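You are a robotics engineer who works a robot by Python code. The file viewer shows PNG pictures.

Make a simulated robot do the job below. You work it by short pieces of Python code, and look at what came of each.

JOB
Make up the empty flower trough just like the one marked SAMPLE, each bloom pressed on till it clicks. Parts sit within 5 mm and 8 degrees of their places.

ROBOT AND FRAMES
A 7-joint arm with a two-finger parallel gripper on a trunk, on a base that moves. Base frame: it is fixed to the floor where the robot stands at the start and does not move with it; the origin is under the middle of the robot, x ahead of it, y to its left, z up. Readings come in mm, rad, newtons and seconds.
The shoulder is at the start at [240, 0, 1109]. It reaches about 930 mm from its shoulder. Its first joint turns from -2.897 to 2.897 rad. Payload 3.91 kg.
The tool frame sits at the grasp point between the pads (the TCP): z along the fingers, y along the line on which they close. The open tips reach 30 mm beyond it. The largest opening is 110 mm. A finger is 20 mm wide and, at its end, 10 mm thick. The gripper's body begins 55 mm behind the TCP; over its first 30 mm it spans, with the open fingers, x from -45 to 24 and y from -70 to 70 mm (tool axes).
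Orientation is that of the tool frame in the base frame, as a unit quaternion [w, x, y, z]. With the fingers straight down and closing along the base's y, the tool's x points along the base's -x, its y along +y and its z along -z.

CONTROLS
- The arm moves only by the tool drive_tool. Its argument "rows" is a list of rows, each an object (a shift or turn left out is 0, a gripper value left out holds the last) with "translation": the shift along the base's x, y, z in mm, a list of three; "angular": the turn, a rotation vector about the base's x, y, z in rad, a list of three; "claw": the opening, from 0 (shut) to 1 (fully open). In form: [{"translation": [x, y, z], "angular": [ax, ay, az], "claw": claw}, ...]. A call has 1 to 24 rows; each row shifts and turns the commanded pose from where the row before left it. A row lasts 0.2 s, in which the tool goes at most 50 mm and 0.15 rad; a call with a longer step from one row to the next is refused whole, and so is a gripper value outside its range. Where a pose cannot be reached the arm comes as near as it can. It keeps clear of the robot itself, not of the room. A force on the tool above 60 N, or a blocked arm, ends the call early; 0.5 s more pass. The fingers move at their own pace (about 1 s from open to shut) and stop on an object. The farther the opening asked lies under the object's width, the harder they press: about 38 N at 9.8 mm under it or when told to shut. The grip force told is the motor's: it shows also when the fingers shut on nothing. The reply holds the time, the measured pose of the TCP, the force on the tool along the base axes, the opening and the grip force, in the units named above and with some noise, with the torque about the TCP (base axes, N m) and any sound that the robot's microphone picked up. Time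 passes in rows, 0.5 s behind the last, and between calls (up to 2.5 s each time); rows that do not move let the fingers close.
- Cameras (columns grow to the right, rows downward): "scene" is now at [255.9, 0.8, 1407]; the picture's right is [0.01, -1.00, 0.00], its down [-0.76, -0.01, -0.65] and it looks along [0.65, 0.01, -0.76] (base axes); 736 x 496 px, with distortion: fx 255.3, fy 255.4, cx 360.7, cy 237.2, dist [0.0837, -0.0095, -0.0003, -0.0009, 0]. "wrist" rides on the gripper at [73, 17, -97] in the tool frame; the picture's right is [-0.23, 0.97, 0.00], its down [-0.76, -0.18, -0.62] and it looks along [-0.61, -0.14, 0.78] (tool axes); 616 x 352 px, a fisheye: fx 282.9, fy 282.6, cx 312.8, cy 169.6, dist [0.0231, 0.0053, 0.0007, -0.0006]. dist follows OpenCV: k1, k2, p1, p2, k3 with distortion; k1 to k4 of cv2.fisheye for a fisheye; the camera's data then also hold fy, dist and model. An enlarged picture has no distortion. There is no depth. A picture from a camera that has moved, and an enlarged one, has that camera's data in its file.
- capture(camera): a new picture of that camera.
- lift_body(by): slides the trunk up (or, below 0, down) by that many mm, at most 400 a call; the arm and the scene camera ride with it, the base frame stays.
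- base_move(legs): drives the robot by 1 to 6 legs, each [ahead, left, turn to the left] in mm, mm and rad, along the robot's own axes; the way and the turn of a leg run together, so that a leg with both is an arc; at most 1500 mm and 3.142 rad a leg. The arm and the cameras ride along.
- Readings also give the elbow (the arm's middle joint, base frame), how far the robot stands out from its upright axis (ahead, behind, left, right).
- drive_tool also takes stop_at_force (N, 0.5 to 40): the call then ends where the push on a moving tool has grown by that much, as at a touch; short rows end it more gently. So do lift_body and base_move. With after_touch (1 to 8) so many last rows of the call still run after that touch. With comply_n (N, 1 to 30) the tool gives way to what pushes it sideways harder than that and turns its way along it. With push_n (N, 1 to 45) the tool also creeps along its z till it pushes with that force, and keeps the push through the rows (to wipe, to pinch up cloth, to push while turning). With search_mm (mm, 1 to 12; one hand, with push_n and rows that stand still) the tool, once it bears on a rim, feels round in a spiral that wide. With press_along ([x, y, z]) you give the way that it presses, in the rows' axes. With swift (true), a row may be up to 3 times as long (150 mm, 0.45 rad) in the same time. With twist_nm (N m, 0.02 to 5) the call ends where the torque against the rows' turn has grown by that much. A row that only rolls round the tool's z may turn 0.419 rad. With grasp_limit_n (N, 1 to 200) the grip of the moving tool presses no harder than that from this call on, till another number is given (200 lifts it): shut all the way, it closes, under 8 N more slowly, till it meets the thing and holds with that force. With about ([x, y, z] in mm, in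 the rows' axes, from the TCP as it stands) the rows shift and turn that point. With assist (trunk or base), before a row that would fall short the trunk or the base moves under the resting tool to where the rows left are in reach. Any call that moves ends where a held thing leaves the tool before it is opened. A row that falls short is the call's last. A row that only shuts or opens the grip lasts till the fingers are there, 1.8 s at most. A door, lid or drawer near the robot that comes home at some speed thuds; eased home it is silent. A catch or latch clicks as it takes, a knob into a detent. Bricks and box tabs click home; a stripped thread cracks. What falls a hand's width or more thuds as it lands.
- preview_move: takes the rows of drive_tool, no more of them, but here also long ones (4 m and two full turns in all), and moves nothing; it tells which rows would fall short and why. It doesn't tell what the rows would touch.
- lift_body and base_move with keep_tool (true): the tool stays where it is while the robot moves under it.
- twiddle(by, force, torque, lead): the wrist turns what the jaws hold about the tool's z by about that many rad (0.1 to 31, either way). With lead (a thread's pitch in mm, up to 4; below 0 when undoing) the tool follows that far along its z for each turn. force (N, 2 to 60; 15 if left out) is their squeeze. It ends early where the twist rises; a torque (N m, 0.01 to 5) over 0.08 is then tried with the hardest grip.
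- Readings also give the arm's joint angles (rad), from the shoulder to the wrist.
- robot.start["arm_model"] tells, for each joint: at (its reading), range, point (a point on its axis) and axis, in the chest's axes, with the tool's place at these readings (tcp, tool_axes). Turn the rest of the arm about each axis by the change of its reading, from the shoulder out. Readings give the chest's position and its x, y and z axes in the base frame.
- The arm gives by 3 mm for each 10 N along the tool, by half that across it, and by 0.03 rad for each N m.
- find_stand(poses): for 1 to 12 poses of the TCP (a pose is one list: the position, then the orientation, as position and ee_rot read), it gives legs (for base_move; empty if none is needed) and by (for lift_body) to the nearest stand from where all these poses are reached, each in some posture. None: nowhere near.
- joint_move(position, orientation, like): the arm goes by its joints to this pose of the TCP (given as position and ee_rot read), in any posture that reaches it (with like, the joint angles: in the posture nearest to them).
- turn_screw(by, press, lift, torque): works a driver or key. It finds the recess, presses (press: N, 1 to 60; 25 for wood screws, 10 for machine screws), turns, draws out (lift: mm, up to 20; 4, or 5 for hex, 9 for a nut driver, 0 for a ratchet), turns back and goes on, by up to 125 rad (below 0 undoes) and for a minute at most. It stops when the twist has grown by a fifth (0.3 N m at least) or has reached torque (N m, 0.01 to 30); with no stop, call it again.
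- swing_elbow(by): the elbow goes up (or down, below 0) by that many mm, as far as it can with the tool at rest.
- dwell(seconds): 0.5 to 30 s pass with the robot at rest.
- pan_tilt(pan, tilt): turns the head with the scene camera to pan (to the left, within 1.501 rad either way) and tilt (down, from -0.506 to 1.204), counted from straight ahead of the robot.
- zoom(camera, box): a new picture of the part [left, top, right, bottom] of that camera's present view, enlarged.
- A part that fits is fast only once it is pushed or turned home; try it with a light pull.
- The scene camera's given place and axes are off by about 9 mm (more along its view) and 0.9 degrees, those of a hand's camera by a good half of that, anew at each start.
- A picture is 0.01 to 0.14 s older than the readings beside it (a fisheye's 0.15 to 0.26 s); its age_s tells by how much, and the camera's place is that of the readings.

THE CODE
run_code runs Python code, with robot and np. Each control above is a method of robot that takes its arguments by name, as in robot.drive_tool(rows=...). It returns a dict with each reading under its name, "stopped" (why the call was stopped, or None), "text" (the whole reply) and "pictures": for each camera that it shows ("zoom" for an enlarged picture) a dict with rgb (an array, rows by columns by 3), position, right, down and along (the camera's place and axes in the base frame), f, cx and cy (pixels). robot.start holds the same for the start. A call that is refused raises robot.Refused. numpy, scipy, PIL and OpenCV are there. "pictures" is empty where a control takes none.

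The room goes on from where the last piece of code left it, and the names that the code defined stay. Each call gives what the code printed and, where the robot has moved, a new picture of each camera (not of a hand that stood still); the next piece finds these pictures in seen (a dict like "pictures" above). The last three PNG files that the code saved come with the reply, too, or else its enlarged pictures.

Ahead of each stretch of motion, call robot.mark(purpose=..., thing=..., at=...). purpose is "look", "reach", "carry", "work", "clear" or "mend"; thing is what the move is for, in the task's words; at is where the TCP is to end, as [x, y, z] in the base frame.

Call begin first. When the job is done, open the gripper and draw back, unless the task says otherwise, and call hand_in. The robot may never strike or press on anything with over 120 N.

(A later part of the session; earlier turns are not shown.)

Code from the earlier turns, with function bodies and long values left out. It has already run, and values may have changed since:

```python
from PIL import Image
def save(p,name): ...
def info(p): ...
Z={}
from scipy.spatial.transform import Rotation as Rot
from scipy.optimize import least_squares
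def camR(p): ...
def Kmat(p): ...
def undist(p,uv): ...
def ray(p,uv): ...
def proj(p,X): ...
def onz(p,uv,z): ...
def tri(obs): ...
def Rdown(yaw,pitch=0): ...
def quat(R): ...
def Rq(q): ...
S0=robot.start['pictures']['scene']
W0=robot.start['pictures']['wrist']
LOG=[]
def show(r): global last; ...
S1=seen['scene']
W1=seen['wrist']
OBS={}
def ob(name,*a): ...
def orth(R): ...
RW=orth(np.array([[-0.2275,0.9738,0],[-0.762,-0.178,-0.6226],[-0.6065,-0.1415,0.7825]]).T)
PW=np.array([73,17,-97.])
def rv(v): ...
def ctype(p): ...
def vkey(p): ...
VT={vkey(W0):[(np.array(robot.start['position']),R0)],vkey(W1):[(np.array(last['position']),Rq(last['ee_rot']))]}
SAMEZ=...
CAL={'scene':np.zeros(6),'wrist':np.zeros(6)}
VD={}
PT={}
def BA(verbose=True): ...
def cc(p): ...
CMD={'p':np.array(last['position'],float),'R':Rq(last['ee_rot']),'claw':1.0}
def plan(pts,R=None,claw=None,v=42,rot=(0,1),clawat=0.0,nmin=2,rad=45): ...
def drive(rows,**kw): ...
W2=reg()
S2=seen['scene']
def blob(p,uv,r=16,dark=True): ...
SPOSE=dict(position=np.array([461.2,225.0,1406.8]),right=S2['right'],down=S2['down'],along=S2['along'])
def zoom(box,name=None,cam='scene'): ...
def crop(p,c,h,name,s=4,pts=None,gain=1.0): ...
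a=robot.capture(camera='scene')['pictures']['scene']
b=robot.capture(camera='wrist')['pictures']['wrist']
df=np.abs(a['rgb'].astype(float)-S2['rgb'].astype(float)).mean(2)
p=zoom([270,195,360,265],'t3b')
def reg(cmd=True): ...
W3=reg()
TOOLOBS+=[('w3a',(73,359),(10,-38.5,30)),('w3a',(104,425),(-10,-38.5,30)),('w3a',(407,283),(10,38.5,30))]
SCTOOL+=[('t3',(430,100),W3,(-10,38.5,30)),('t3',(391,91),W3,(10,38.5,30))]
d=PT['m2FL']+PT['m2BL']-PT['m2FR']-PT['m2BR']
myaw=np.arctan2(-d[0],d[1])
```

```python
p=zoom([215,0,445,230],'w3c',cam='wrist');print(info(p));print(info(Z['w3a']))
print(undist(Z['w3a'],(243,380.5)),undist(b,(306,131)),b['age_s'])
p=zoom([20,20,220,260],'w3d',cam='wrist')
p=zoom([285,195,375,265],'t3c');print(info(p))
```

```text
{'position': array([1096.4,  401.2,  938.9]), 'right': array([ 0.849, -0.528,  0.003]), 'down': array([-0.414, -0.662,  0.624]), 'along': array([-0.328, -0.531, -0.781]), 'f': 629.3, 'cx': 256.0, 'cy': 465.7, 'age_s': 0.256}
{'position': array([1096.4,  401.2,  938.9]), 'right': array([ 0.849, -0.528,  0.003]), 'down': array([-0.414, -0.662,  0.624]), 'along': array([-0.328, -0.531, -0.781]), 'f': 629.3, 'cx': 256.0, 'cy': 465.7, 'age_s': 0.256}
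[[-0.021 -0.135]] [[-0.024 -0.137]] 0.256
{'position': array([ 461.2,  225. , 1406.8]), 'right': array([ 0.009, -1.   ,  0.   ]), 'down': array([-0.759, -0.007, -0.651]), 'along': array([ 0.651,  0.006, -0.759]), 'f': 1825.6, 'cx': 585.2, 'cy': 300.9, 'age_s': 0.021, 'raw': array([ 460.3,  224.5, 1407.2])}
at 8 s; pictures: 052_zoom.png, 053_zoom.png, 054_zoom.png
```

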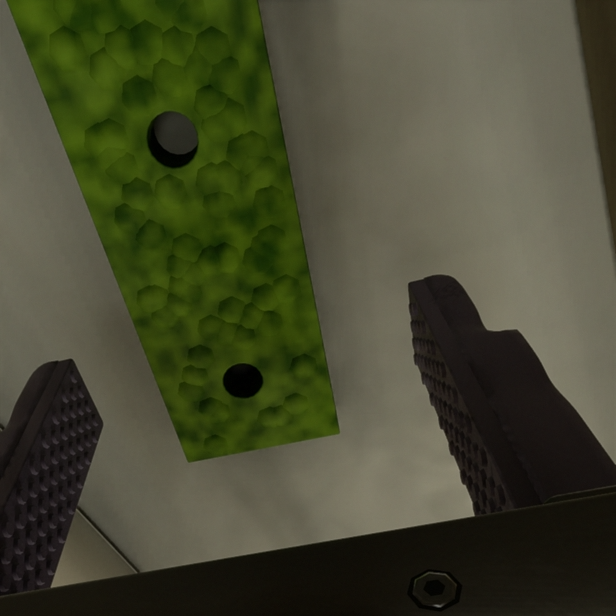

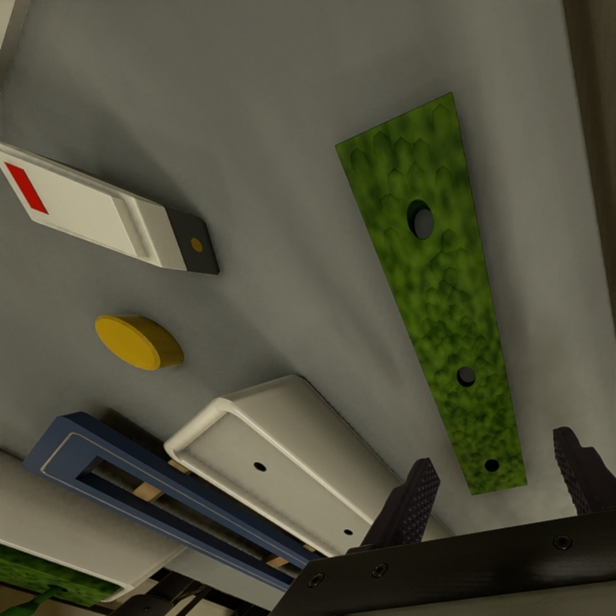

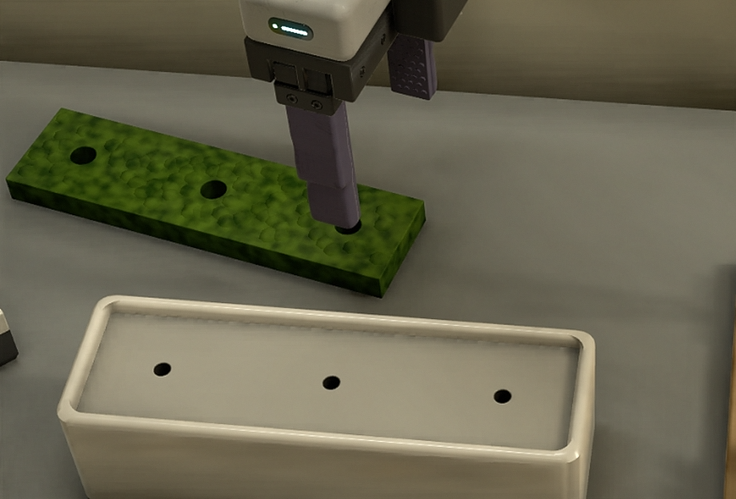

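```python
r=show(robot.dwell(seconds=1.0))
W3b=reg()
p=zoom([215,0,445,230],'w3c',cam='wrist')
p=zoom([20,20,220,260],'w3d',cam='wrist')
p=zoom([260,190,370,265],'t3c');print(info(p))
```

```text
clock: 9.5
position: [1058.7, 337.9, 841.4]
ee_rot: [0.001, 0.813, 0.583, 0.0]
wrist_force: [-0.9, -0.4, 0.6]
mean force: [0.04, -0.33, 0.14]
ft_torque: [0.0, -0.03, 0.0]
opening: 77.1
gripper_force: 0.1
joint angles: [0.436, 1.529, -1.684, 1.243, -1.578, 1.45, -0.435]
elbow: [784.4, 103.4, 1087.1]
trunk travel left (down, up): [-624.0, 59.0]
robot x, y, heading: [203.3, 219.6, -0.003]
stands out: [917.0, 340.0, 340.0, 340.0]
chest position: [345.1, 222.8, 1108.2]
chest axes: [[1.0, 0.0001, 0.0], [-0.0001, 1.0, 0.0], [0.0, 0.0, 1.0]]
head pan, tilt: [0.009, 0.862]
tool from cam [1056.957  337.236  842.15 ] others [array([1058.7,  337.9,  841.4]), array([1057.5,  338.2,  840. ]), array([1057.641,  337.153,  840.178])] scene [ 460.4  224.5 1407.2] [0.651, 0.0061, -0.759]
{'position': array([ 461.2,  225. , 1406.8]), 'right': array([ 0.009, -1.   ,  0.   ]), 'down': array([-0.759, -0.007, -0.651]), 'along': array([ 0.651,  0.006, -0.759]), 'f': 1703.0, 'cx': 668.3, 'cy': 313.7, 'age_s': 0.019, 'raw': array([ 460.3,  224.5, 1407.2])}
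at 9 s; pictures: scene, wrist, 057_zoom.png, 058_zoom.png, 059_zoom.png
```

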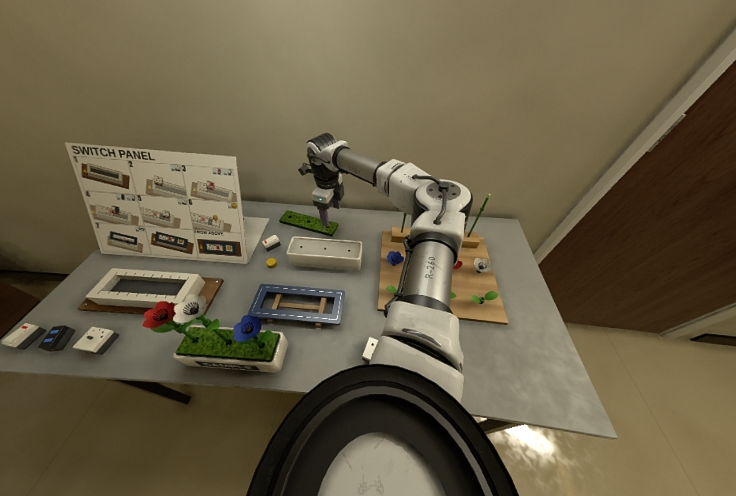

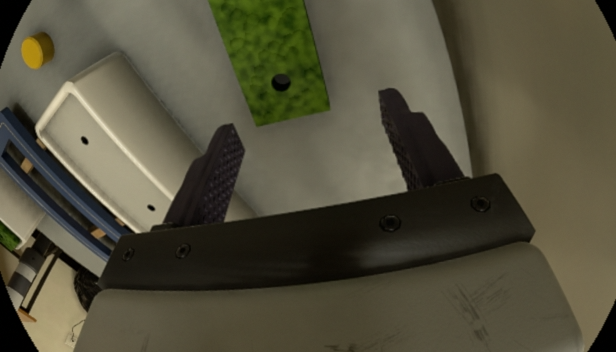

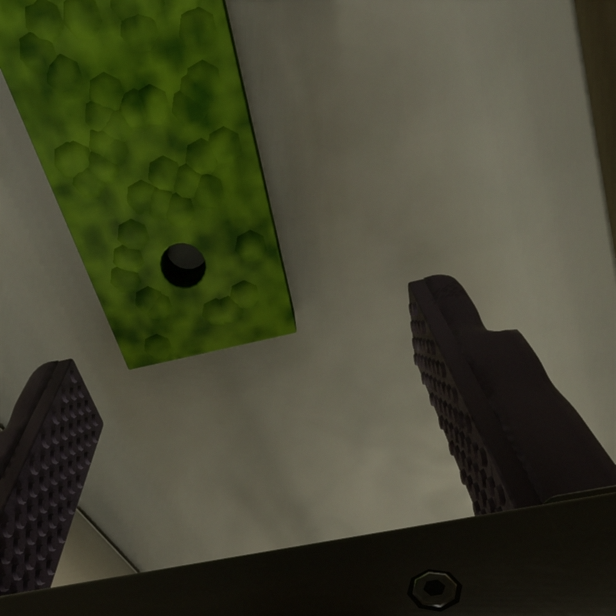

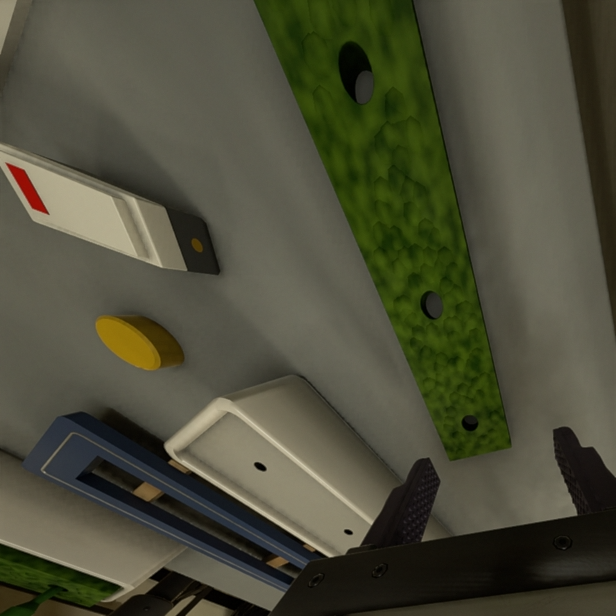

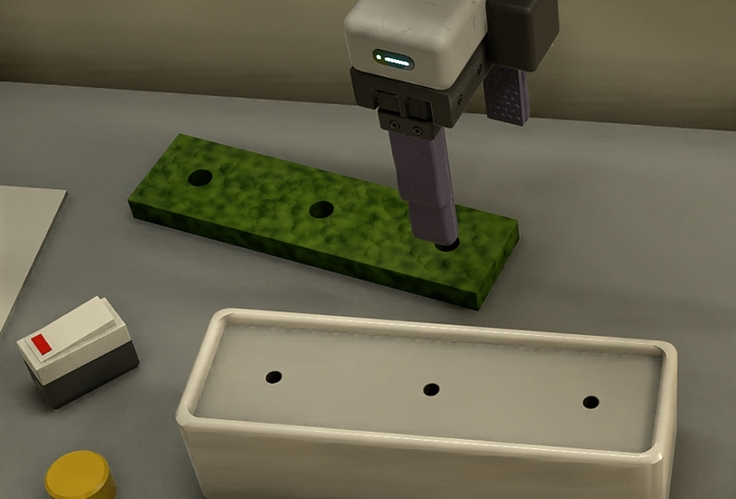

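```python
for n in ['m2H1','m2H2','m2H3','m2FR','m2BR','m2FL','m2BL']:
    for k in ('w3a','w3b'): OBS[n].pop(k,None)
    PT.pop(n,None)
for k in ('w3c','w3d'):
    for f in ('position','right','down','along'): Z[k][f]=W3[f]
ob('m2H1','w3d',(357,73));ob('m2H2','w3d',(431,304.5));ob('m2H3','w3c',(183,265));ob('m2FR','w3c',(130,369));ob('m2BR','w3c',(294,333))
import inspect
VSIG={}
def BA(verbose=True):
    names=[n for n,o in OBS.items() if len({vkey(Z[k]) for k in o})>1 or any(n in g for g in SAMEZ)]
    views={}
    for n in names:
        for k in OBS[n]: views.setdefault(vkey(Z[k]),Z[k])
    for k,uv,wp,X in SCTOOL: views.setdefault(vkey(Z[k]),Z[k]); views.setdefault(vkey(wp),wp)
    vk=list(views); vi={k:i for i,k in enumerate(vk)}; ni={n:i for i,n in enumerate(names)}
    P0=np.array([views[k]['position'] for k in vk]);Rn=np.array([camR(views[k]) for k in vk]);ct=np.array([ctype(views[k])=='wrist' for k in vk]).astype(int)
    vs=np.array([np.array([.4,.4,.4,.001,.001,.001])*VSIG.get(k,1) for k in vk])
    oi=[];ov=[];on=[];osig=[];olab=[]
    for n in names:
        for k,uv in OBS[n].items():
            oi.append(ni[n]);ov.append(vi[vkey(Z[k])]);c=np.r_[undist(Z[k],uv)[0],1];on.append(c/np.linalg.norm(c));osig.append(max(1.0/Z[k]['f'],0.0005 if ctype(Z[k])=='scene' else 0.001));olab.append((n,k))
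    oi=np.array(oi);ov=np.array(ov);on=np.array(on);osig=np.array(osig)
    tn=np.array([np.r_[undist(Z[k],uv)[0],1] for k,uv,X in TOOLOBS]);tn/=np.linalg.norm(tn,axis=1)[:,None];tX=np.array([X for _,_,X in TOOLOBS],float)
    def init(n):
        if n in PT: return PT[n]
        o=OBS[n]
        if len({vkey(Z[k]) for k in o})>1: return tri([(cc(Z[k]),uv) for k,uv in o.items()])[0]
        k=list(o)[0]; return onz(cc(Z[k]),o[k],800)
    x0=np.r_[CAL['scene'],CAL['wrist'],np.concatenate([VD.get(k,np.zeros(6)) for k in vk]),np.concatenate([init(n) for n in names])]
    nv=len(vk)
    sn=[np.r_[undist(Z[k],uv)[0],1] for k,uv,wp,X in SCTOOL];sij=[(vi[vkey(wp)],vi[vkey(Z[k])]) for k,uv,wp,X in SCTOOL]
    gi=[[ni[n] for n in g if n in ni] for g in SAMEZ]
    def res(x,det=False):
        cal=x[:12].reshape(2,6);vd=x[12:12+6*nv].reshape(-1,6);X=x[12+6*nv:].reshape(-1,3)
        Rv=rv(vd[:,3:])@Rn;Pv=P0+vd[:,:3]
        Pc=Pv+np.einsum('nij,nj->ni',Rv,cal[ct,:3]);Rc=Rv@rv(cal[:,3:])[ct]
        c=np.einsum('nji,nj->ni',Rc[ov],X[oi]-Pc[ov]);d=np.linalg.norm(c,axis=1)[:,None];e=c/d-on
        out=[(e/osig[:,None]).ravel(),cal[0]/[5,5,8,.009,.009,.009],cal[1]/[3,3,4.5,.005,.005,.005],(vd/vs).ravel()]
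        c=(tX-PW-RW@cal[1,:3])@(RW@rv(cal[1,3:]));c/=np.linalg.norm(c,axis=1)[:,None];out.append(((c-tn)/0.005).ravel());et=np.linalg.norm(c-tn,axis=1)*150;es=[]
        for (k,uv,wp,Xt),s,(i,j) in zip(SCTOOL,sn,sij):
            RT=Rv[i]@RW.T;Xw=Pv[i]+RT@(np.array(Xt)-PW);c=Rc[j].T@(Xw-Pc[j]);out.append((c/np.linalg.norm(c)-s/np.linalg.norm(s))/0.001);es.append(np.linalg.norm(out[-1])*.001*np.linalg.norm(c))
        if det: return e*d,et,np.array(es)
        for g in gi:
            if len(g)>1: zz=X[g,2];out.append((zz-zz.mean())/0.25)
        return np.concatenate(out)
    xs=np.r_[np.tile([1,1,1,.002,.002,.002],2+nv),np.ones(3*len(names))]
    s=least_squares(res,x0,x_scale=xs,loss='soft_l1',f_scale=2.0,max_nfev=30)
    x=s.x;CAL['scene']=x[:6];CAL['wrist']=x[6:12]
    for k in vk: VD[k]=x[12+6*vi[k]:18+6*vi[k]]
    for n in names: PT[n]=x[12+6*nv+3*ni[n]:15+6*nv+3*ni[n]]
    sd=np.sqrt(np.diag(np.linalg.pinv(s.jac.T@s.jac)))
    if verbose:
        print('cost',s.cost,'scene',CAL['scene']*[1,1,1,1e3,1e3,1e3],'+-',sd[:6]*[1,1,1,1e3,1e3,1e3]);print('wrist',CAL['wrist']*[1,1,1,1e3,1e3,1e3],'+-',sd[6:12]*[1,1,1,1e3,1e3,1e3])
        e,et,es=res(x,True);e=np.linalg.norm(e,axis=1);print('rms',np.sqrt((e**2).mean()),[(olab[i],round(float(e[i]),1)) for i in np.argsort(-e)[:6]],et,es)
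for w in (W0,W1,W2,S0,S1): VSIG[vkey(w)]=2.5
VT.clear()
BA()
for n in ['m2H1','m2H2','m2H3','m2FR','m2BR','m2FL','m2BL','mossFRb','tH1','tH2','tH3']: print(n,PT[n])
for k,v in VD.items(): print(np.array(k),v*[1,1,1,1e3,1e3,1e3])
d=PT['m2FL']+PT['m2BL']-PT['m2FR']-PT['m2BR'];myaw=np.arctan2(-d[0],d[1]);print(np.degrees(myaw),np.linalg.norm(d)/2)
```

```text
cost 64.87331568437094 scene [-10.396   2.5    12.47   -0.017  -2.148  -1.219] +- [1.943 1.898 2.035 2.33  2.374 2.152]
wrist [ 3.705  3.685 -1.326 -4.188 -6.949  6.88 ] +- [0.529 0.512 0.6   2.834 2.562 2.547]
rms 0.4275226475577362 [(('s_lB_L', 'w1'), 1.5), (('s_lW_R', 'w2c'), 1.4), (('s_lR_L', 's1'), 1.4), (('s_hB', 'w2c'), 1.3), (('s_mFR', 'w1'), 1.3), (('s_lB_L', 's0b'), 1.2)] [0.279 0.604 0.067 0.209 0.386 0.8   0.62  0.312 0.565 0.291] [0.515 0.604 0.297 0.592]
m2H1 [1091.644  485.377  772.489]
m2H2 [1069.246  419.319  772.54 ]
m2H3 [1046.592  352.657  772.491]
m2FR [1013.201  334.91   772.439]
m2BR [1062.042  318.463  772.511]
m2FL [1075.128  519.416  772.491]
m2BL [1124.397  502.427  772.491]
mossFRb [1000.726  253.839  759.859]
tH1 [928.418 413.421 813.457]
tH2 [922.148 344.051 813.462]
tH3 [915.912 274.649 813.456]
[ 255.9    0.8 1407. ] [ 0.2    0.063  0.311  0.845 -0.569  0.061]
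[ 461.9  226.1 1406.7] [ 0.503  0.33  -0.343  0.389 -0.188 -0.56 ]
[ 431.4  655.3 1232.9] [-0.911 -2.124  0.533 -4.432  1.565 -4.302]
[ 225.9  429.4 1233.4] [ 0.506  0.454  0.539  1.216 -3.093  1.153]
[ 461.2  225.  1406.8] [-0.107 -0.016 -0.024 -0.185  0.122  0.11 ]
[1005.7  411.8 1063.8] [-0.32   1.234 -0.194  1.365  0.045 -1.419]
[1096.4  401.2  938.9] [ 0.102 -0.052 -0.107 -0.022 -0.171 -0.01 ]
-18.63903660959504 194.43241003272868
at 9 s; pictures: none, as the robot has not moved
```

```python
print('wall foot',onz(cc(S0),(457,284),0),onz(cc(S0),(600,298),0),'card',onz(cc(S1),(247,264),759.5))
CMD['p']=CMD['p']+[0,-0.7,1.8]
mc=np.mean([PT[n] for n in ['m2H1','m2H2','m2H3','m2FR','m2BR','m2FL','m2BL']],0);print(mc)
robot.mark(purpose='reach',thing='moss slab',at=[1069,419,796])
ZERO={'translation':[0,0,0]}
r=drive(plan([(mc[0],mc[1],830),(mc[0],mc[1],795.8)],Rdown(myaw-np.pi/2),v=30,rad=25)+[ZERO])
```

```text
wall foot [1087.839 -569.534    0.   ] [ 1019.375 -1339.119     0.   ] card [904.741 578.615 759.5  ]
[1068.893  418.938  772.493]
clock: 11.0
position: [1068.0, 417.6, 795.6]
ee_rot: [0.002, 0.813, 0.583, -0.001]
wrist_force: [-1.1, -0.6, -0.6]
ft_torque: [0.0, 0.02, -0.01]
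opening: 77.1
gripper_force: 0.0
joint angles: [0.215, 1.461, -1.709, 1.03, -1.599, 1.398, -0.419]
elbow: [799.6, 179.8, 1062.5]
joints allow a turn about the tool's z of: [3.491, -2.443]
trunk travel left (down, up): [-624.0, 59.0]
robot x, y, heading: [203.3, 219.6, -0.003]
stands out: [926.0, 340.0, 340.0, 340.0]
chest position: [345.1, 222.8, 1108.2]
chest axes: [[1.0, 0.0001, 0.0], [-0.0001, 1.0, 0.0], [0.0, 0.0, 1.0]]
head pan, tilt: [0.009, 0.862]
cmd [1068.893  418.938  795.8  ] err [-0.893 -1.338 -0.2  ] rot err [-0.004 -0.001 -0.001]
at 11 s; pictures: scene, wrist
```

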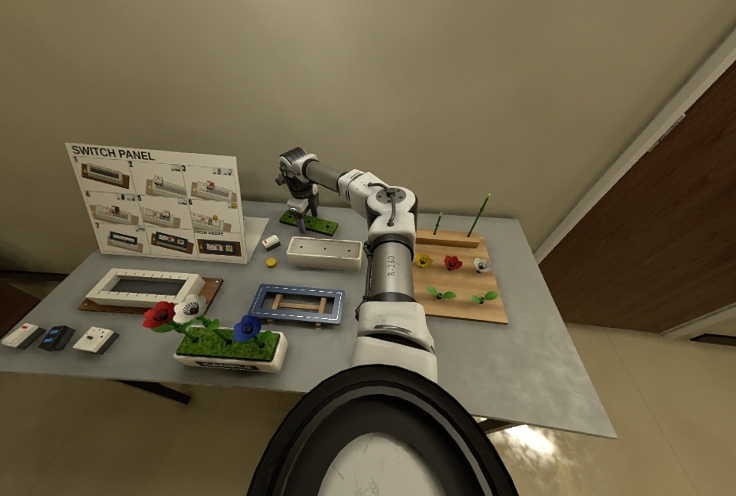

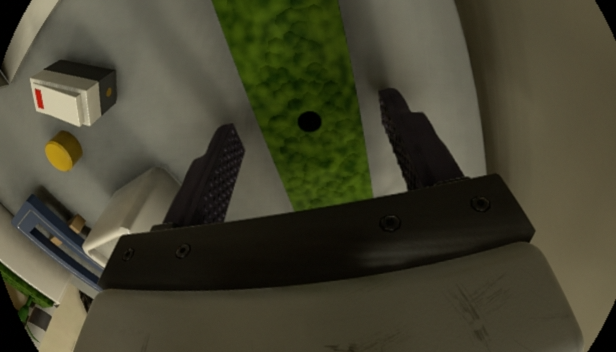

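```python
W4=reg()
p=zoom([200,20,440,240],'w4a',cam='wrist')
p=zoom([270,195,350,250],'t4')
print(proj(cc(Z['w4a']),[PT[n] for n in ['m2H2','m2H3']]),proj(cc(Z['t4']),[PT[n] for n in ['m2H1','m2H3','m2FR']]))
```

```text
tool from cam [1066.312  417.548  796.127] others [array([1068. ,  417.6,  795.6]), array([1068.893,  418.938,  795.8  ])] scene [ 460.3  224.5 1407.2] [0.6511, 0.0061, -0.759]
[[276.735 320.123]
 [335.177 522.469]] [[186.48  197.262]
 [524.253 287.004]
 [564.93  355.962]]
at 11 s; pictures: 064_zoom.png, 065_zoom.png
```

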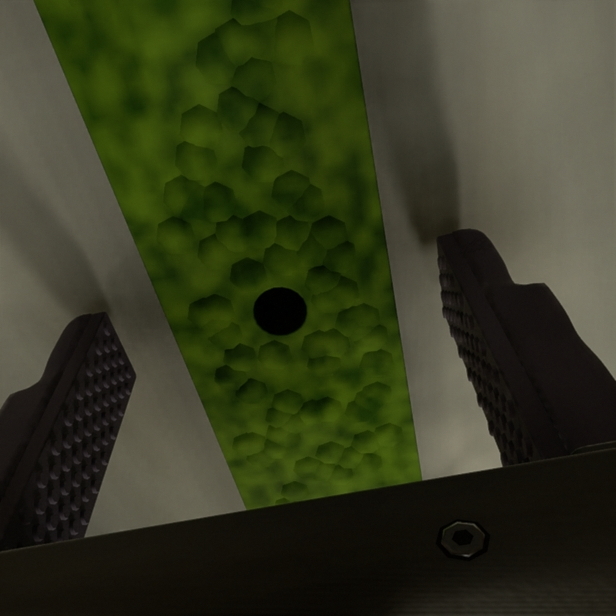

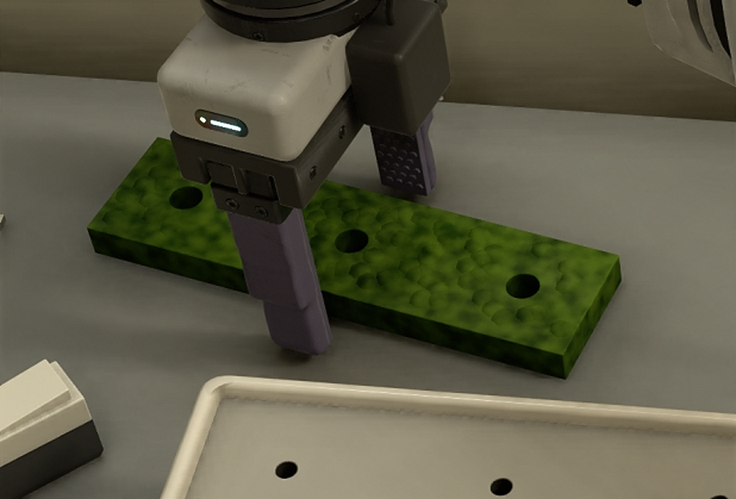

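```python
def ct_(p):
    cal=CAL['wrist'];q=dict(p);q['position']=PW+RW@cal[:3];R=RW@rv(cal[3:]);q['right'],q['down'],q['along']=R.T;return q
q=ct_(Z['w4a'])
for uv in [(280,311),(34,0),(246,511),(351,0),(421,480)]: print(onz(q,uv,23.5))
# tool position as seen by scene camera
for P in ([1066.3,417.5,796.1],last['position'],CMD['p']):
    print(proj(cc(Z['t4']),[np.array(P)+Rq(last['ee_rot'])@np.array(x) for x in [(-10,38.5,30),(10,38.5,30)]]))
crop(Z['t4'],(400,175),40,'a.png',8,None,2.0)
print(last['joint angles'])
AM=robot.start['arm_model']
def fk(r):
    R=np.eye(3);t=np.zeros(3)
    for a0,a,pt,ax in zip(AM['at'],r['joint angles'],AM['point'],AM['axis']):
        Ri=rv(np.array(ax)/np.linalg.norm(ax)*(a-a0));pt=np.array(pt);t=t+R@(pt-Ri@pt);R=R@Ri
    C=np.array(r['chest axes']).T
    return np.array(r['chest position'])+C@(R@np.array(AM['tcp'])+t),C@R@np.array(AM['tool_axes']).T
for l in LOG: print(fk(l)[0],l['position'],fk(l)[0]-l['position'],Rot.from_matrix(fk(l)[1]@Rq(l['ee_rot']).T).as_rotvec())
```

```text
[ 3.749  2.239 23.5  ]
[ 69.958 -23.307  23.5  ]
[-57.611 -23.379  23.5  ]
[57.478 27.896 23.5  ]
[-56.984  27.467  23.5  ]
[[427.447 196.114]
 [380.46  184.111]]
[[427.901 193.912]
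 [380.99  181.94 ]]
[[424.642 191.874]
 [377.771 179.918]]
[0.215, 1.461, -1.709, 1.03, -1.599, 1.398, -0.419]
[ 505.163  637.327 1136.024] [504.8, 637.8, 1135.2] [ 0.363 -0.473  0.824] [ 0.002 -0.001  0.   ]
[966.573 348.834 965.897] [965.4, 350.4, 966.4] [ 1.173 -1.566 -0.503] [-0.    -0.002  0.   ]
[1058.431  336.325  839.613] [1057.6, 337.6, 842.0] [ 0.831 -1.275 -2.387] [ 0.001  0.001 -0.001]
[1058.524  336.669  840.789] [1058.7, 337.9, 841.4] [-0.176 -1.231 -0.611] [-0.001 -0.002  0.001]
[1068.527  416.175  795.563] [1068.0, 417.6, 795.6] [ 0.527 -1.425 -0.037] [ 0.    -0.001  0.   ]
at 11 s; pictures: a.png
```

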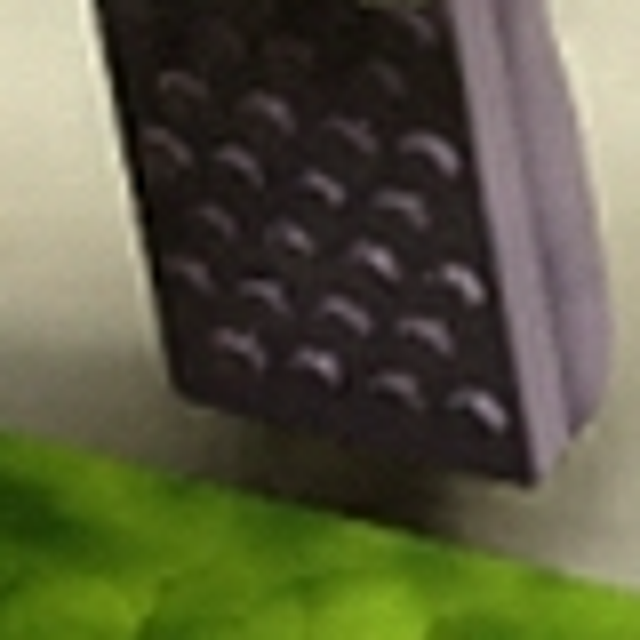

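```python
ob('m2H2','w4a',(280,311),'t4',(352,241));ob('m2H3','t4',(523,286))
SCTOOL+=[('t4',(426.1,195.6),W4,(-9.6,38.5,30)),('t4',(381.8,184.1),W4,(9.6,38.5,30))]
p=zoom([20,40,180,260],'w4b',cam='wrist')
p=zoom([220,0,400,60],'w4c',cam='wrist')
BA()
for n in ['m2H1','m2H2','m2H3','m2FR','m2BR','m2FL','m2BL','mossFRb','tH1','tH2','tH3']: print(n,PT[n])
for k,v in VD.items(): print(np.array(k),v*[1,1,1,1e3,1e3,1e3])
print(np.linalg.norm(PT['m2FR']-PT['m2BR']),np.linalg.norm(PT['m2FL']-PT['m2BL']),np.linalg.norm(PT['mossFR']-PT['mossBR']))
```

```text
cost 66.29267550725883 scene [-10.306   2.666  11.787  -0.062  -2.231  -1.161] +- [1.923 1.865 1.972 2.203 2.298 2.1  ]
wrist [ 3.789  3.849 -1.443 -3.312 -7.124  6.852] +- [0.516 0.484 0.582 2.654 2.538 2.446]
rms 0.4241300867725334 [(('s_lB_L', 'w1'), 1.5), (('s_lW_R', 'w2c'), 1.5), (('s_lR_L', 's1'), 1.4), (('s_mFR', 'w1'), 1.3), (('s_lB_L', 's0b'), 1.3), (('s_hB', 'w2c'), 1.2)] [0.279 0.586 0.135 0.208 0.384 0.776 0.712 0.315 0.54  0.384] [0.515 0.589 0.342 0.682 0.444 0.195]
m2H1 [1091.814  485.71   772.189]
m2H2 [1069.454  419.659  772.166]
m2H3 [1046.797  352.97   772.284]
m2FR [1013.252  335.037  772.135]
m2BR [1062.167  318.561  772.206]
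m2FL [1075.248  519.741  772.192]
m2BL [1124.57   502.732  772.192]
mossFRb [1000.663  253.857  759.626]
tH1 [928.314 413.608 813.243]
tH2 [922.049 344.152 813.245]
tH3 [915.812 274.681 813.237]
[ 255.9    0.8 1407. ] [ 0.113  0.02   0.342  0.705 -0.488  0.011]
[ 461.9  226.1 1406.7] [ 0.54   0.378 -0.386  0.348 -0.205 -0.544]
[ 431.4  655.3 1232.9] [-1.044 -2.026  0.553 -4.311  1.608 -4.3  ]
[ 225.9  429.4 1233.4] [ 0.505  0.487  0.539  1.3   -3.088  1.238]
[ 461.2  225.  1406.8] [-0.1   -0.017 -0.022 -0.155  0.112  0.115]
[1005.7  411.8 1063.8] [-0.396  1.289 -0.206  1.373  0.208 -1.357]
[1096.4  401.2  938.9] [ 0.188  0.095 -0.227  0.168 -0.284 -0.045]
[1105.8  481.6  892.9] [-0.054 -0.165  0.113 -0.161  0.071  0.033]
51.6153334938318 52.17307291412341 52.25502649768977
at 11 s; pictures: 066_zoom.png, 067_zoom.png
```

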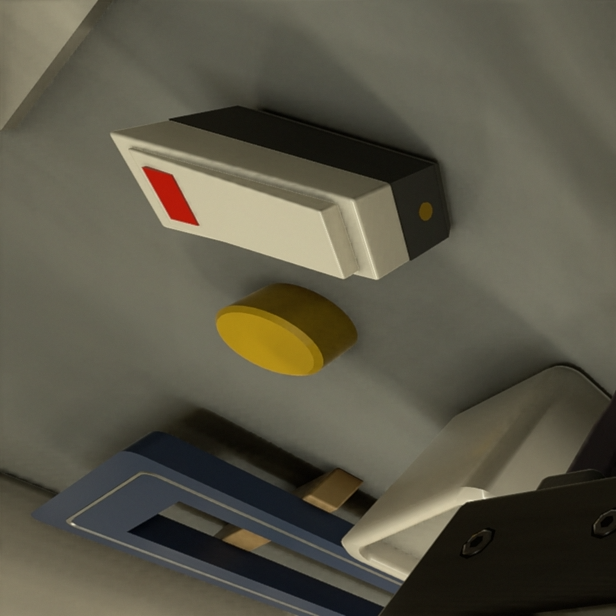

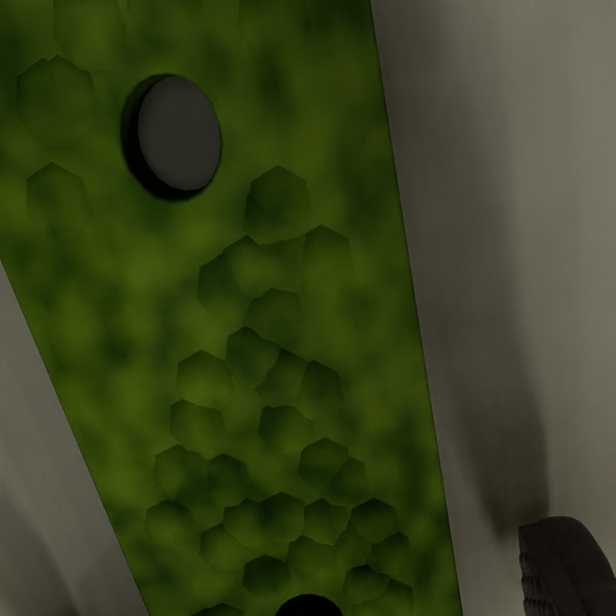

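```python
for z in (23,24,25,26):
    a=onz(ct_(Z['w4c']),(171,137),z);b=onz(ct_(Z['w4a']),(280,311),z);print(z,a,b,np.linalg.norm(a-b))
robot.mark(purpose='reach',thing='moss slab',at=[1070,419,795])
r=drive([{'translation':[1.5,0,-0.7],'claw':0.0},ZERO,ZERO,ZERO,ZERO],grasp_limit_n=25)
```

```text
23 [71.317  2.356 23.   ] [ 3.984  2.361 23.   ] 67.33335039526541
24 [71.327  2.211 24.   ] [ 3.449  2.216 24.   ] 67.87844318935966
25 [71.337  2.066 25.   ] [ 2.914  2.072 25.   ] 68.42353598345393
26 [71.347  1.922 26.   ] [ 2.378  1.927 26.   ] 68.96862877754816
clock: 12.5
position: [1070.2, 418.2, 796.1]
ee_rot: [0.001, 0.813, 0.583, 0.0]
wrist_force: [-0.3, 0.6, -0.1]
mean force: [0.17, 0.02, 0.15]
ft_torque: [0.02, -0.01, 0.01]
opening: 52.7
gripper_force: 20.5
joint angles: [0.206, 1.459, -1.707, 1.014, -1.597, 1.398, -0.426]
elbow: [799.9, 183.6, 1061.6]
joints allow a turn about the tool's z of: [3.491, -2.443]
trunk travel left (down, up): [-624.0, 59.0]
robot x, y, heading: [203.3, 219.6, -0.003]
stands out: [929.0, 340.0, 340.0, 340.0]
chest position: [345.1, 222.8, 1108.1]
chest axes: [[1.0, 0.0001, 0.0], [-0.0001, 1.0, 0.0], [0.0, 0.0, 1.0]]
head pan, tilt: [0.009, 0.862]
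cmd [1070.393  418.938  795.1  ] err [-0.193 -0.738  1.   ] rot err [-0.002 -0.001 -0.001]
at 12 s; pictures: scene, wrist
```

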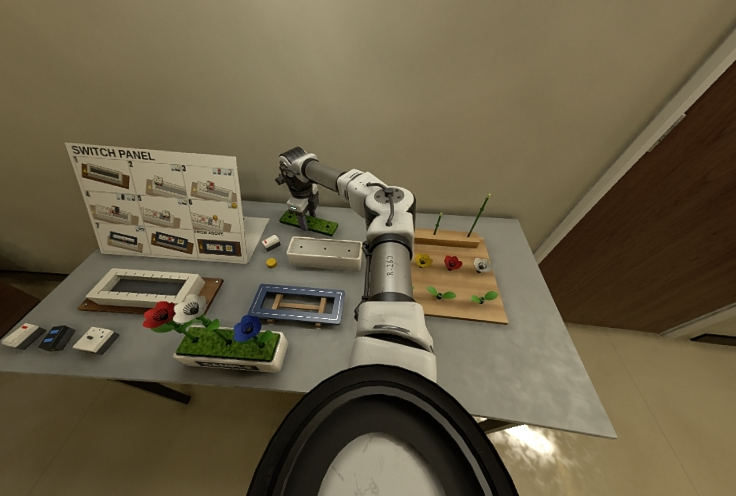

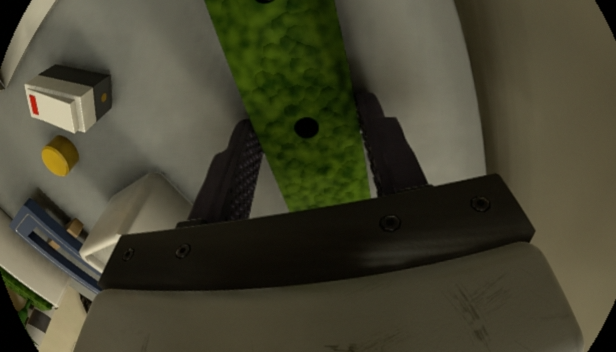

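```python
W5=reg()
p=zoom([230,70,390,200],'w5a',cam='wrist')
p=zoom([290,205,330,240],'t5')
p=zoom([220,0,400,60],'w5c',cam='wrist')
def bright(p,name,g=1.8): Image.fromarray(np.clip(255*(p['rgb']/255.)**0.7*g/1.5,0,255).astype(np.uint8)).save(name)
bright(Z['w5a'],'a.png');bright(Z['t5'],'b.png');bright(Z['w5c'],'c.png')
```

```text
tool from cam [1069.053  417.766  795.773] others [array([1070.2,  418.2,  796.1]), array([1070.393,  418.938,  795.1  ])] scene [ 460.3  224.5 1407.2] [0.6511, 0.0061, -0.759]
at 12 s; pictures: a.png, b.png, c.png
```

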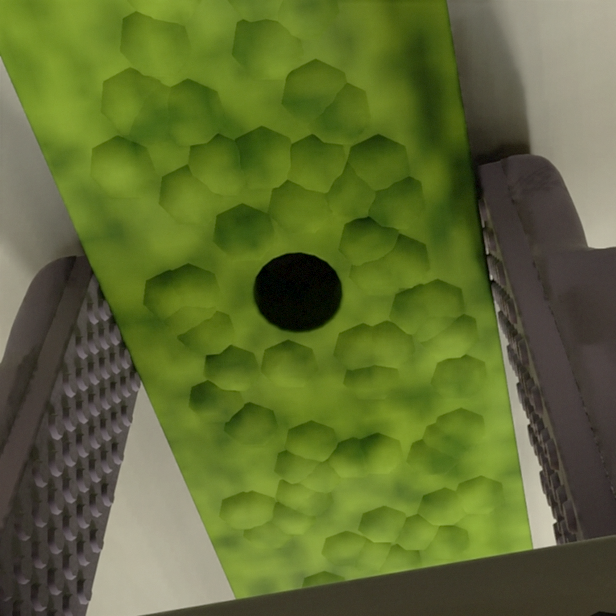

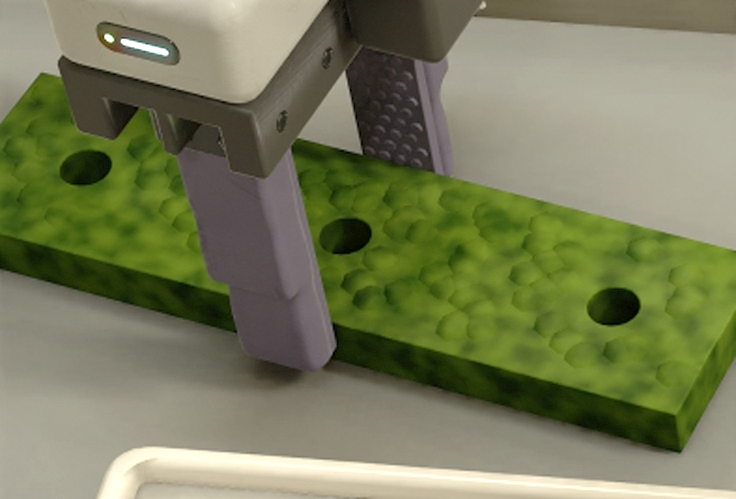

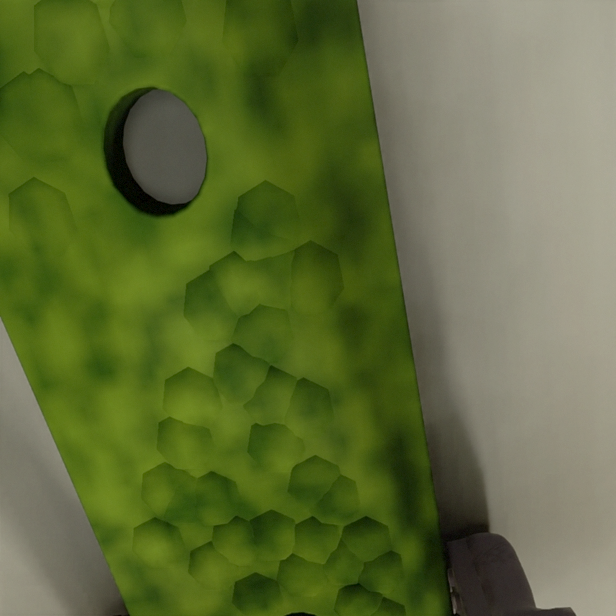

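```python
d=PT['tH1']-PT['tH3'];tyaw=np.arctan2(-d[0],d[1]);print(np.degrees(tyaw))
robot.mark(purpose='carry',thing='moss slab',at=[922,344,849])
c=CMD['p']
r=drive(plan([(c[0]-8,c[1]-4,885),(930,347,885),(922.5,344,866)],Rdown(tyaw-np.pi/2),v=32,rad=[60,30],rot=(0.15,0.85))+[ZERO])
```

```text
-5.142003397283927
clock: 14.9
position: [921.8, 343.8, 864.8]
ee_rot: [0.001, 0.738, 0.675, 0.002]
wrist_force: [-0.3, 0.5, -0.1]
ft_torque: [0.02, 0.0, 0.02]
opening: 52.5
gripper_force: 22.0
joint angles: [0.67, 1.567, -1.669, 1.838, -1.604, 1.475, -0.311]
elbow: [747.7, 27.2, 1107.4]
joints allow a turn about the tool's z of: [3.316, -2.618]
trunk travel left (down, up): [-624.0, 59.0]
robot x, y, heading: [203.3, 219.6, -0.003]
stands out: [775.0, 340.0, 340.0, 340.0]
chest position: [344.1, 223.5, 1109.4]
chest axes: [[1.0, 0.0001, -0.0001], [-0.0001, 1.0, 0.0], [0.0001, 0.0, 1.0]]
head pan, tilt: [0.009, 0.862]
cmd [922.5 344.  866. ] err [-0.7 -0.2 -1.2] rot err [ 0.001 -0.004  0.001]
at 15 s; pictures: scene, wrist
```

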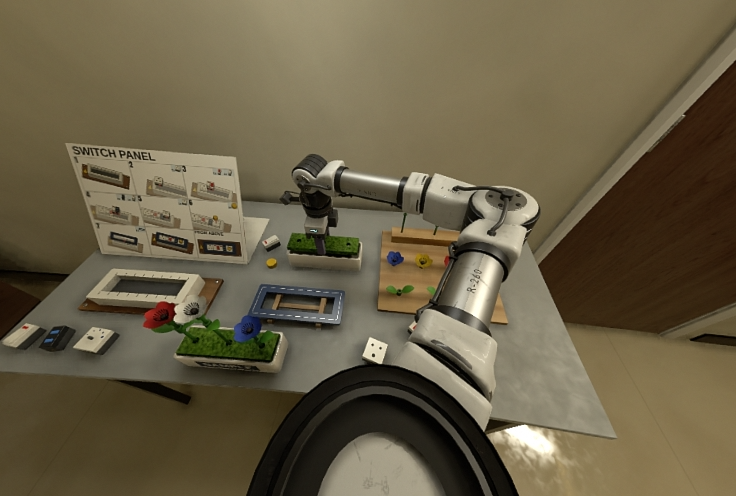

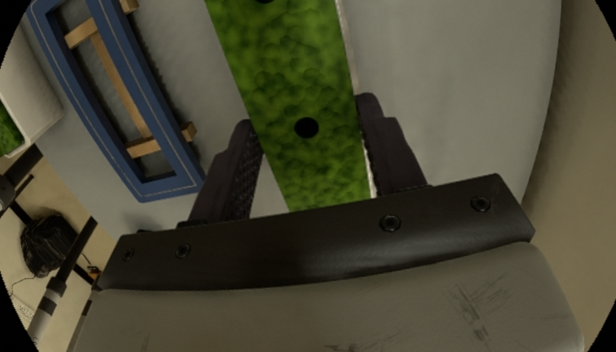

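```python
W6=reg()
p=zoom([200,0,420,200],'w6a',cam='wrist')
p=zoom([280,215,370,278],'t6')
p=zoom([220,0,400,60],'w6c',cam='wrist')
bright(Z['w6a'],'a.png');bright(Z['t6'],'b.png');bright(Z['w6c'],'c.png')
```

```text
tool from cam [921.029 344.205 865.687] others [array([921.8, 343.8, 864.8]), array([922.5, 344. , 866. ])] scene [ 460.4  224.5 1408.5] [0.651, 0.0061, -0.759]
at 15 s; pictures: a.png, b.png, c.png
```

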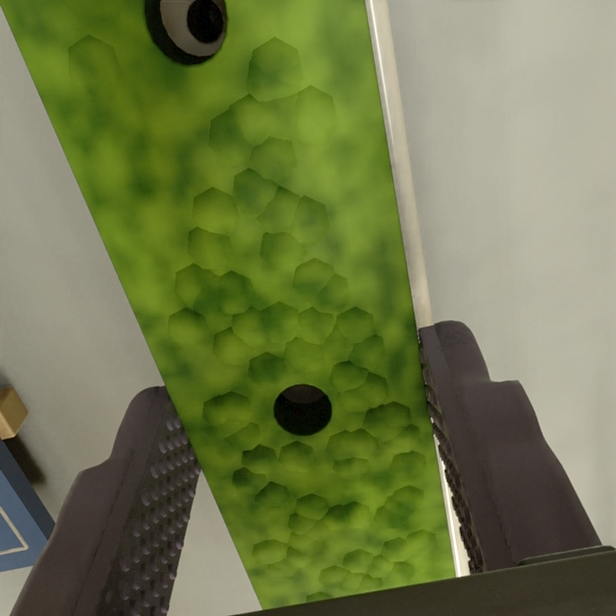

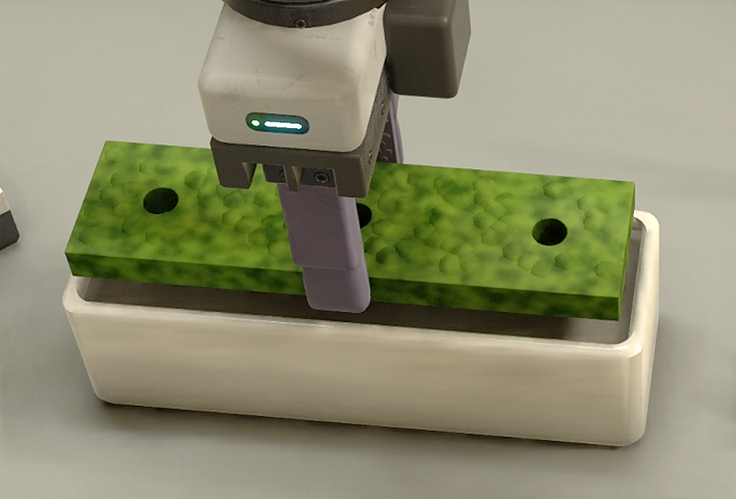

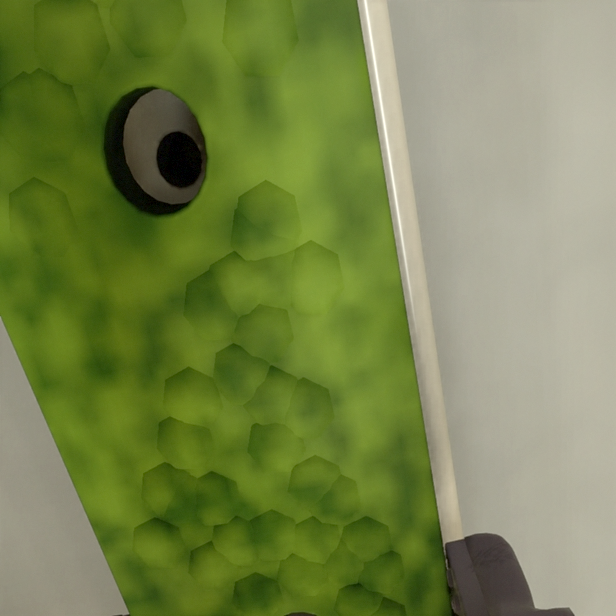

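```python
for k in Z:
    if ctype(Z[k])=='scene' and vkey(Z[k])==vkey(SPOSE): Z[k]['position']=np.array([460.3,224.5,1407.2]) if k!='t6' else Z[k]['raw']
SV=[Z['t2'],Z['t6']]
def zoom(box,name=None,cam='scene'):
    p=dict(robot.zoom(camera=cam,box=[int(b) for b in box])['pictures']['zoom'])
    if cam=='scene':
        for s in SV:
            if np.linalg.norm(s['position']-p['position'])<0.25 and np.linalg.norm(s['along']-p['along'])<0.0003:
                for f in ('position','right','down','along'): p[f]=s[f]
                break
        else: SV.append(p)
    if name: Z[name]=p
    return p
def toolpose(w):
    vd=VD.get(vkey(w),np.zeros(6));RT=rv(vd[3:])@camR(w)@RW.T;return w['position']+vd[:3]-RT@PW,RT
a=onz(cc(Z['w6c']),(156,151),842);b=onz(cc(Z['w6c']),(179,159),813.2);m=onz(cc(Z['w6a']),(303,409),842)
print('moss H1',a,'trough H1',b,PT['tH1'],'moss H2',m,PT['tH2'])
for z in (840,842,844):
    h1=onz(cc(Z['t6']),(160.5,200.5),z);h3=onz(cc(Z['t6']),(549.5,232),z);print(z,h1,h3,np.linalg.norm(h1-h3),h1-PT['tH1'],h3-PT['tH3'])
```

```text
moss H1 [928.224 414.209 842.   ] trough H1 [926.469 412.764 813.2  ] [928.314 413.608 813.243] moss H2 [922.062 344.712 842.   ] [922.049 344.152 813.245]
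840 [930.843 415.925 840.   ] [917.838 275.784 840.   ] 140.74260403763202 [ 2.529  2.317 26.757] [ 2.026  1.103 26.763]
842 [929.176 415.276 842.   ] [916.218 275.638 842.   ] 140.2379856904844 [ 0.862  1.668 28.757] [ 0.406  0.957 28.763]
844 [927.509 414.626 844.   ] [914.598 275.491 844.   ] 139.73336734333668 [-0.805  1.019 30.757] [-1.214  0.81  30.763]
at 15 s; pictures: none, as the robot has not moved
```

```python
def T(x,y,z,**k): return dict(translation=[float(x),float(y),float(z)],**k)
r=drive([T(-1.2,-1.2,-4),T(0,0,-5),T(0,0,-4),T(0,0,-2),T(0,0,-1.5),T(0,0,-1.5),T(0,0,-1)],stop_at_force=4)
```

```text
clock: 16.9
position: [921.6, 342.6, 851.0]
ee_rot: [0.001, 0.738, 0.675, 0.001]
wrist_force: [0.2, 0.3, 0.6]
ft_torque: [-0.05, 0.01, 0.0]
opening: 52.5
gripper_force: 21.8
joint angles: [0.668, 1.55, -1.696, 1.831, -1.627, 1.454, -0.314]
elbow: [747.3, 26.0, 1099.6]
joints allow a turn about the tool's z of: [3.316, -2.618]
trunk travel left (down, up): [-625.0, 57.0]
robot x, y, heading: [203.3, 219.6, -0.003]
stands out: [776.0, 340.0, 340.0, 340.0]
chest position: [343.9, 223.4, 1109.3]
chest axes: [[1.0, 0.0001, 0.0001], [-0.0001, 1.0, 0.0], [-0.0001, 0.0, 1.0]]
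head pan, tilt: [0.009, 0.862]
stopped in row 7: the force on the tool changed by as much as was asked; the commanded pose now lies on the row's line, as far along as the tool got
cmd [921.3 342.8 847. ] err [ 0.3 -0.2  4. ] rot err [-0.    -0.003  0.001]
at 17 s; pictures: scene, wrist
```

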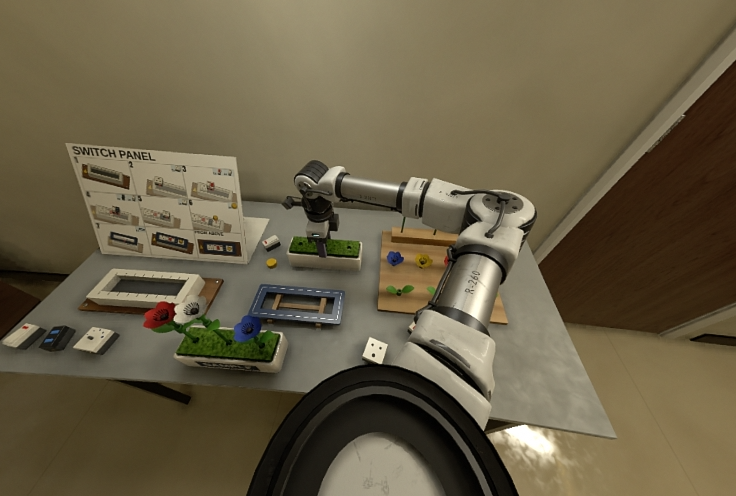

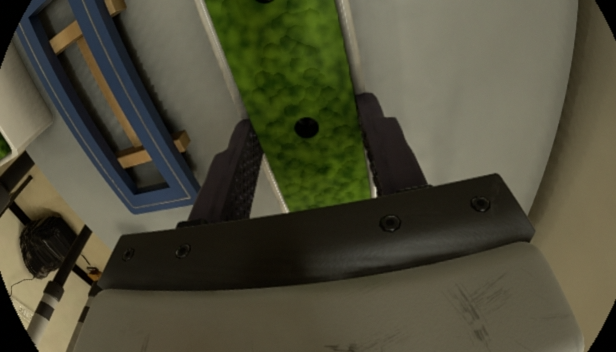

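```python
W7=reg();VT.clear()
p=zoom([280,215,370,278],'t7')
p=zoom([220,0,400,60],'w7c',cam='wrist')
bright(Z['t7'],'b.png');bright(Z['w7c'],'c.png')
```

```text
tool from cam [921.408 343.265 849.497] others [array([921.6, 342.6, 851. ]), array([921.3, 342.8, 847. ])] scene [ 460.2  224.5 1408.5] [0.6512, 0.0061, -0.7589]
at 17 s; pictures: b.png, c.png
```

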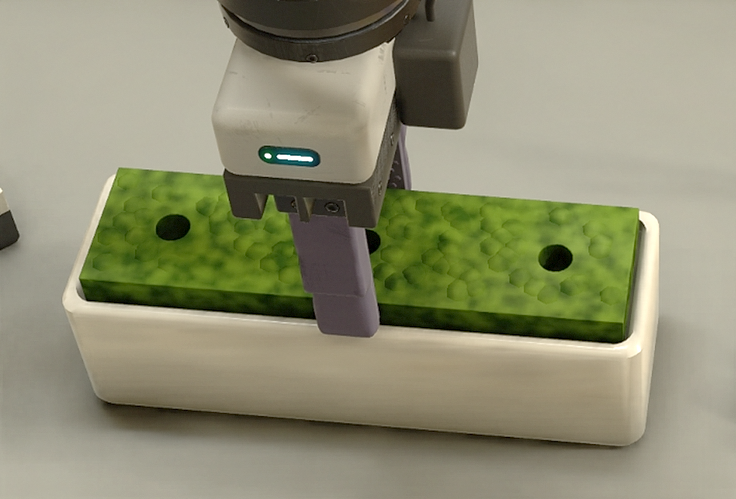

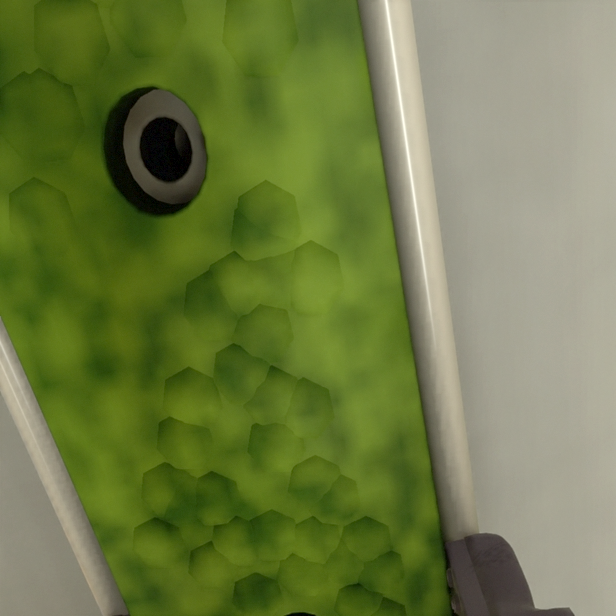

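```python
CMD['p']=np.array([921.3,342.8,850.0])
for n in ['stS_tip','stS_col','stS_h','stM_tip','stM_col','stM_h','stL_tip','stL_col','stL_h','l1','l2','l3','bB','bR','bW','rackFLb']: print(n,PT[n])
robot.mark(purpose='clear',thing='moss slab',at=[921,343,850])
r=drive([T(0,0,0,claw=0.58)])
s=PT['stS_tip']
robot.mark(purpose='reach',thing='short stem',at=[float(s[0]),float(s[1]),float(s[2]-12)])
rows=plan([(921.3,340,905),(962,115,985),(s[0],s[1],975),(s[0],s[1],s[2]+45)],claw=0.3,clawat=0.12,rad=[45,80,35],v=45)
print(robot.preview_move(rows=rows+[T(0,0,-57)])['text'])
r=drive(rows+[ZERO])
```

```text
stS_tip [993.703  14.279 889.538]
stS_col [993.22   14.442 840.072]
stS_h [992.593  14.795 799.857]
stM_tip [1007.087  111.288  923.682]
stM_col [1005.182  112.19   874.178]
stM_h [1001.553  113.978  799.844]
stL_tip [989.262 -89.051 959.587]
stL_col [988.01  -87.713 909.368]
stL_h [983.938 -84.97  799.815]
l1 [803.391 136.794 787.318]
l2 [794.031  32.141 787.341]
l3 [784.854 -72.415 787.34 ]
bB [899.291 143.288 795.971]
bR [885.021 -16.166 795.974]
bW [877.973 -95.598 795.985]
rackFLb [984.615 145.271 770.51 ]
clock: 18.6
position: [921.4, 342.7, 849.9]
ee_rot: [0.001, 0.738, 0.675, 0.001]
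wrist_force: [-0.9, 0.4, 2.7]
mean force: [0.19, 0.03, 0.26]
ft_torque: [0.04, 0.08, -0.06]
opening: 63.5
gripper_force: 0.7
joint angles: [0.67, 1.55, -1.696, 1.834, -1.627, 1.454, -0.312]
elbow: [747.3, 26.0, 1099.6]
joints allow a turn about the tool's z of: [3.316, -2.618]
trunk travel left (down, up): [-625.0, 57.0]
robot x, y, heading: [203.3, 219.6, -0.003]
stands out: [775.0, 340.0, 340.0, 340.0]
chest position: [343.9, 223.4, 1109.4]
chest axes: [[1.0, 0.0001, 0.0001], [-0.0001, 1.0, 0.0], [-0.0001, 0.0, 1.0]]
head pan, tilt: [0.009, 0.862]
cmd [921.3 342.8 850. ] err [ 0.1 -0.1 -0.1] rot err [-0.    -0.003  0.001]
every row is in reach
clock: 21.4
position: [993.8, 12.5, 933.2]
ee_rot: [-0.001, 0.737, 0.676, 0.002]
wrist_force: [-0.1, 0.6, -0.3]
ft_torque: [-0.01, -0.03, 0.0]
opening: 33.3
gripper_force: 0.1
joint angles: [1.087, 1.623, -1.56, 1.436, -1.517, 1.587, -1.133]
elbow: [642.1, -76.7, 1131.9]
joints allow a turn about the tool's z of: [4.363, -1.745]
trunk travel left (down, up): [-625.0, 57.0]
robot x, y, heading: [203.3, 219.6, -0.003]
stands out: [847.0, 340.0, 340.0, 365.0]
chest position: [344.7, 224.3, 1111.5]
chest axes: [[1.0, 0.0001, -0.0001], [-0.0001, 1.0, 0.0], [0.0001, 0.0, 1.0]]
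head pan, tilt: [0.009, 0.862]
cmd [993.703  14.279 934.538] err [ 0.097 -1.779 -1.338] rot err [ 0.004 -0.002  0.003]
at 21 s; pictures: scene, wrist
```

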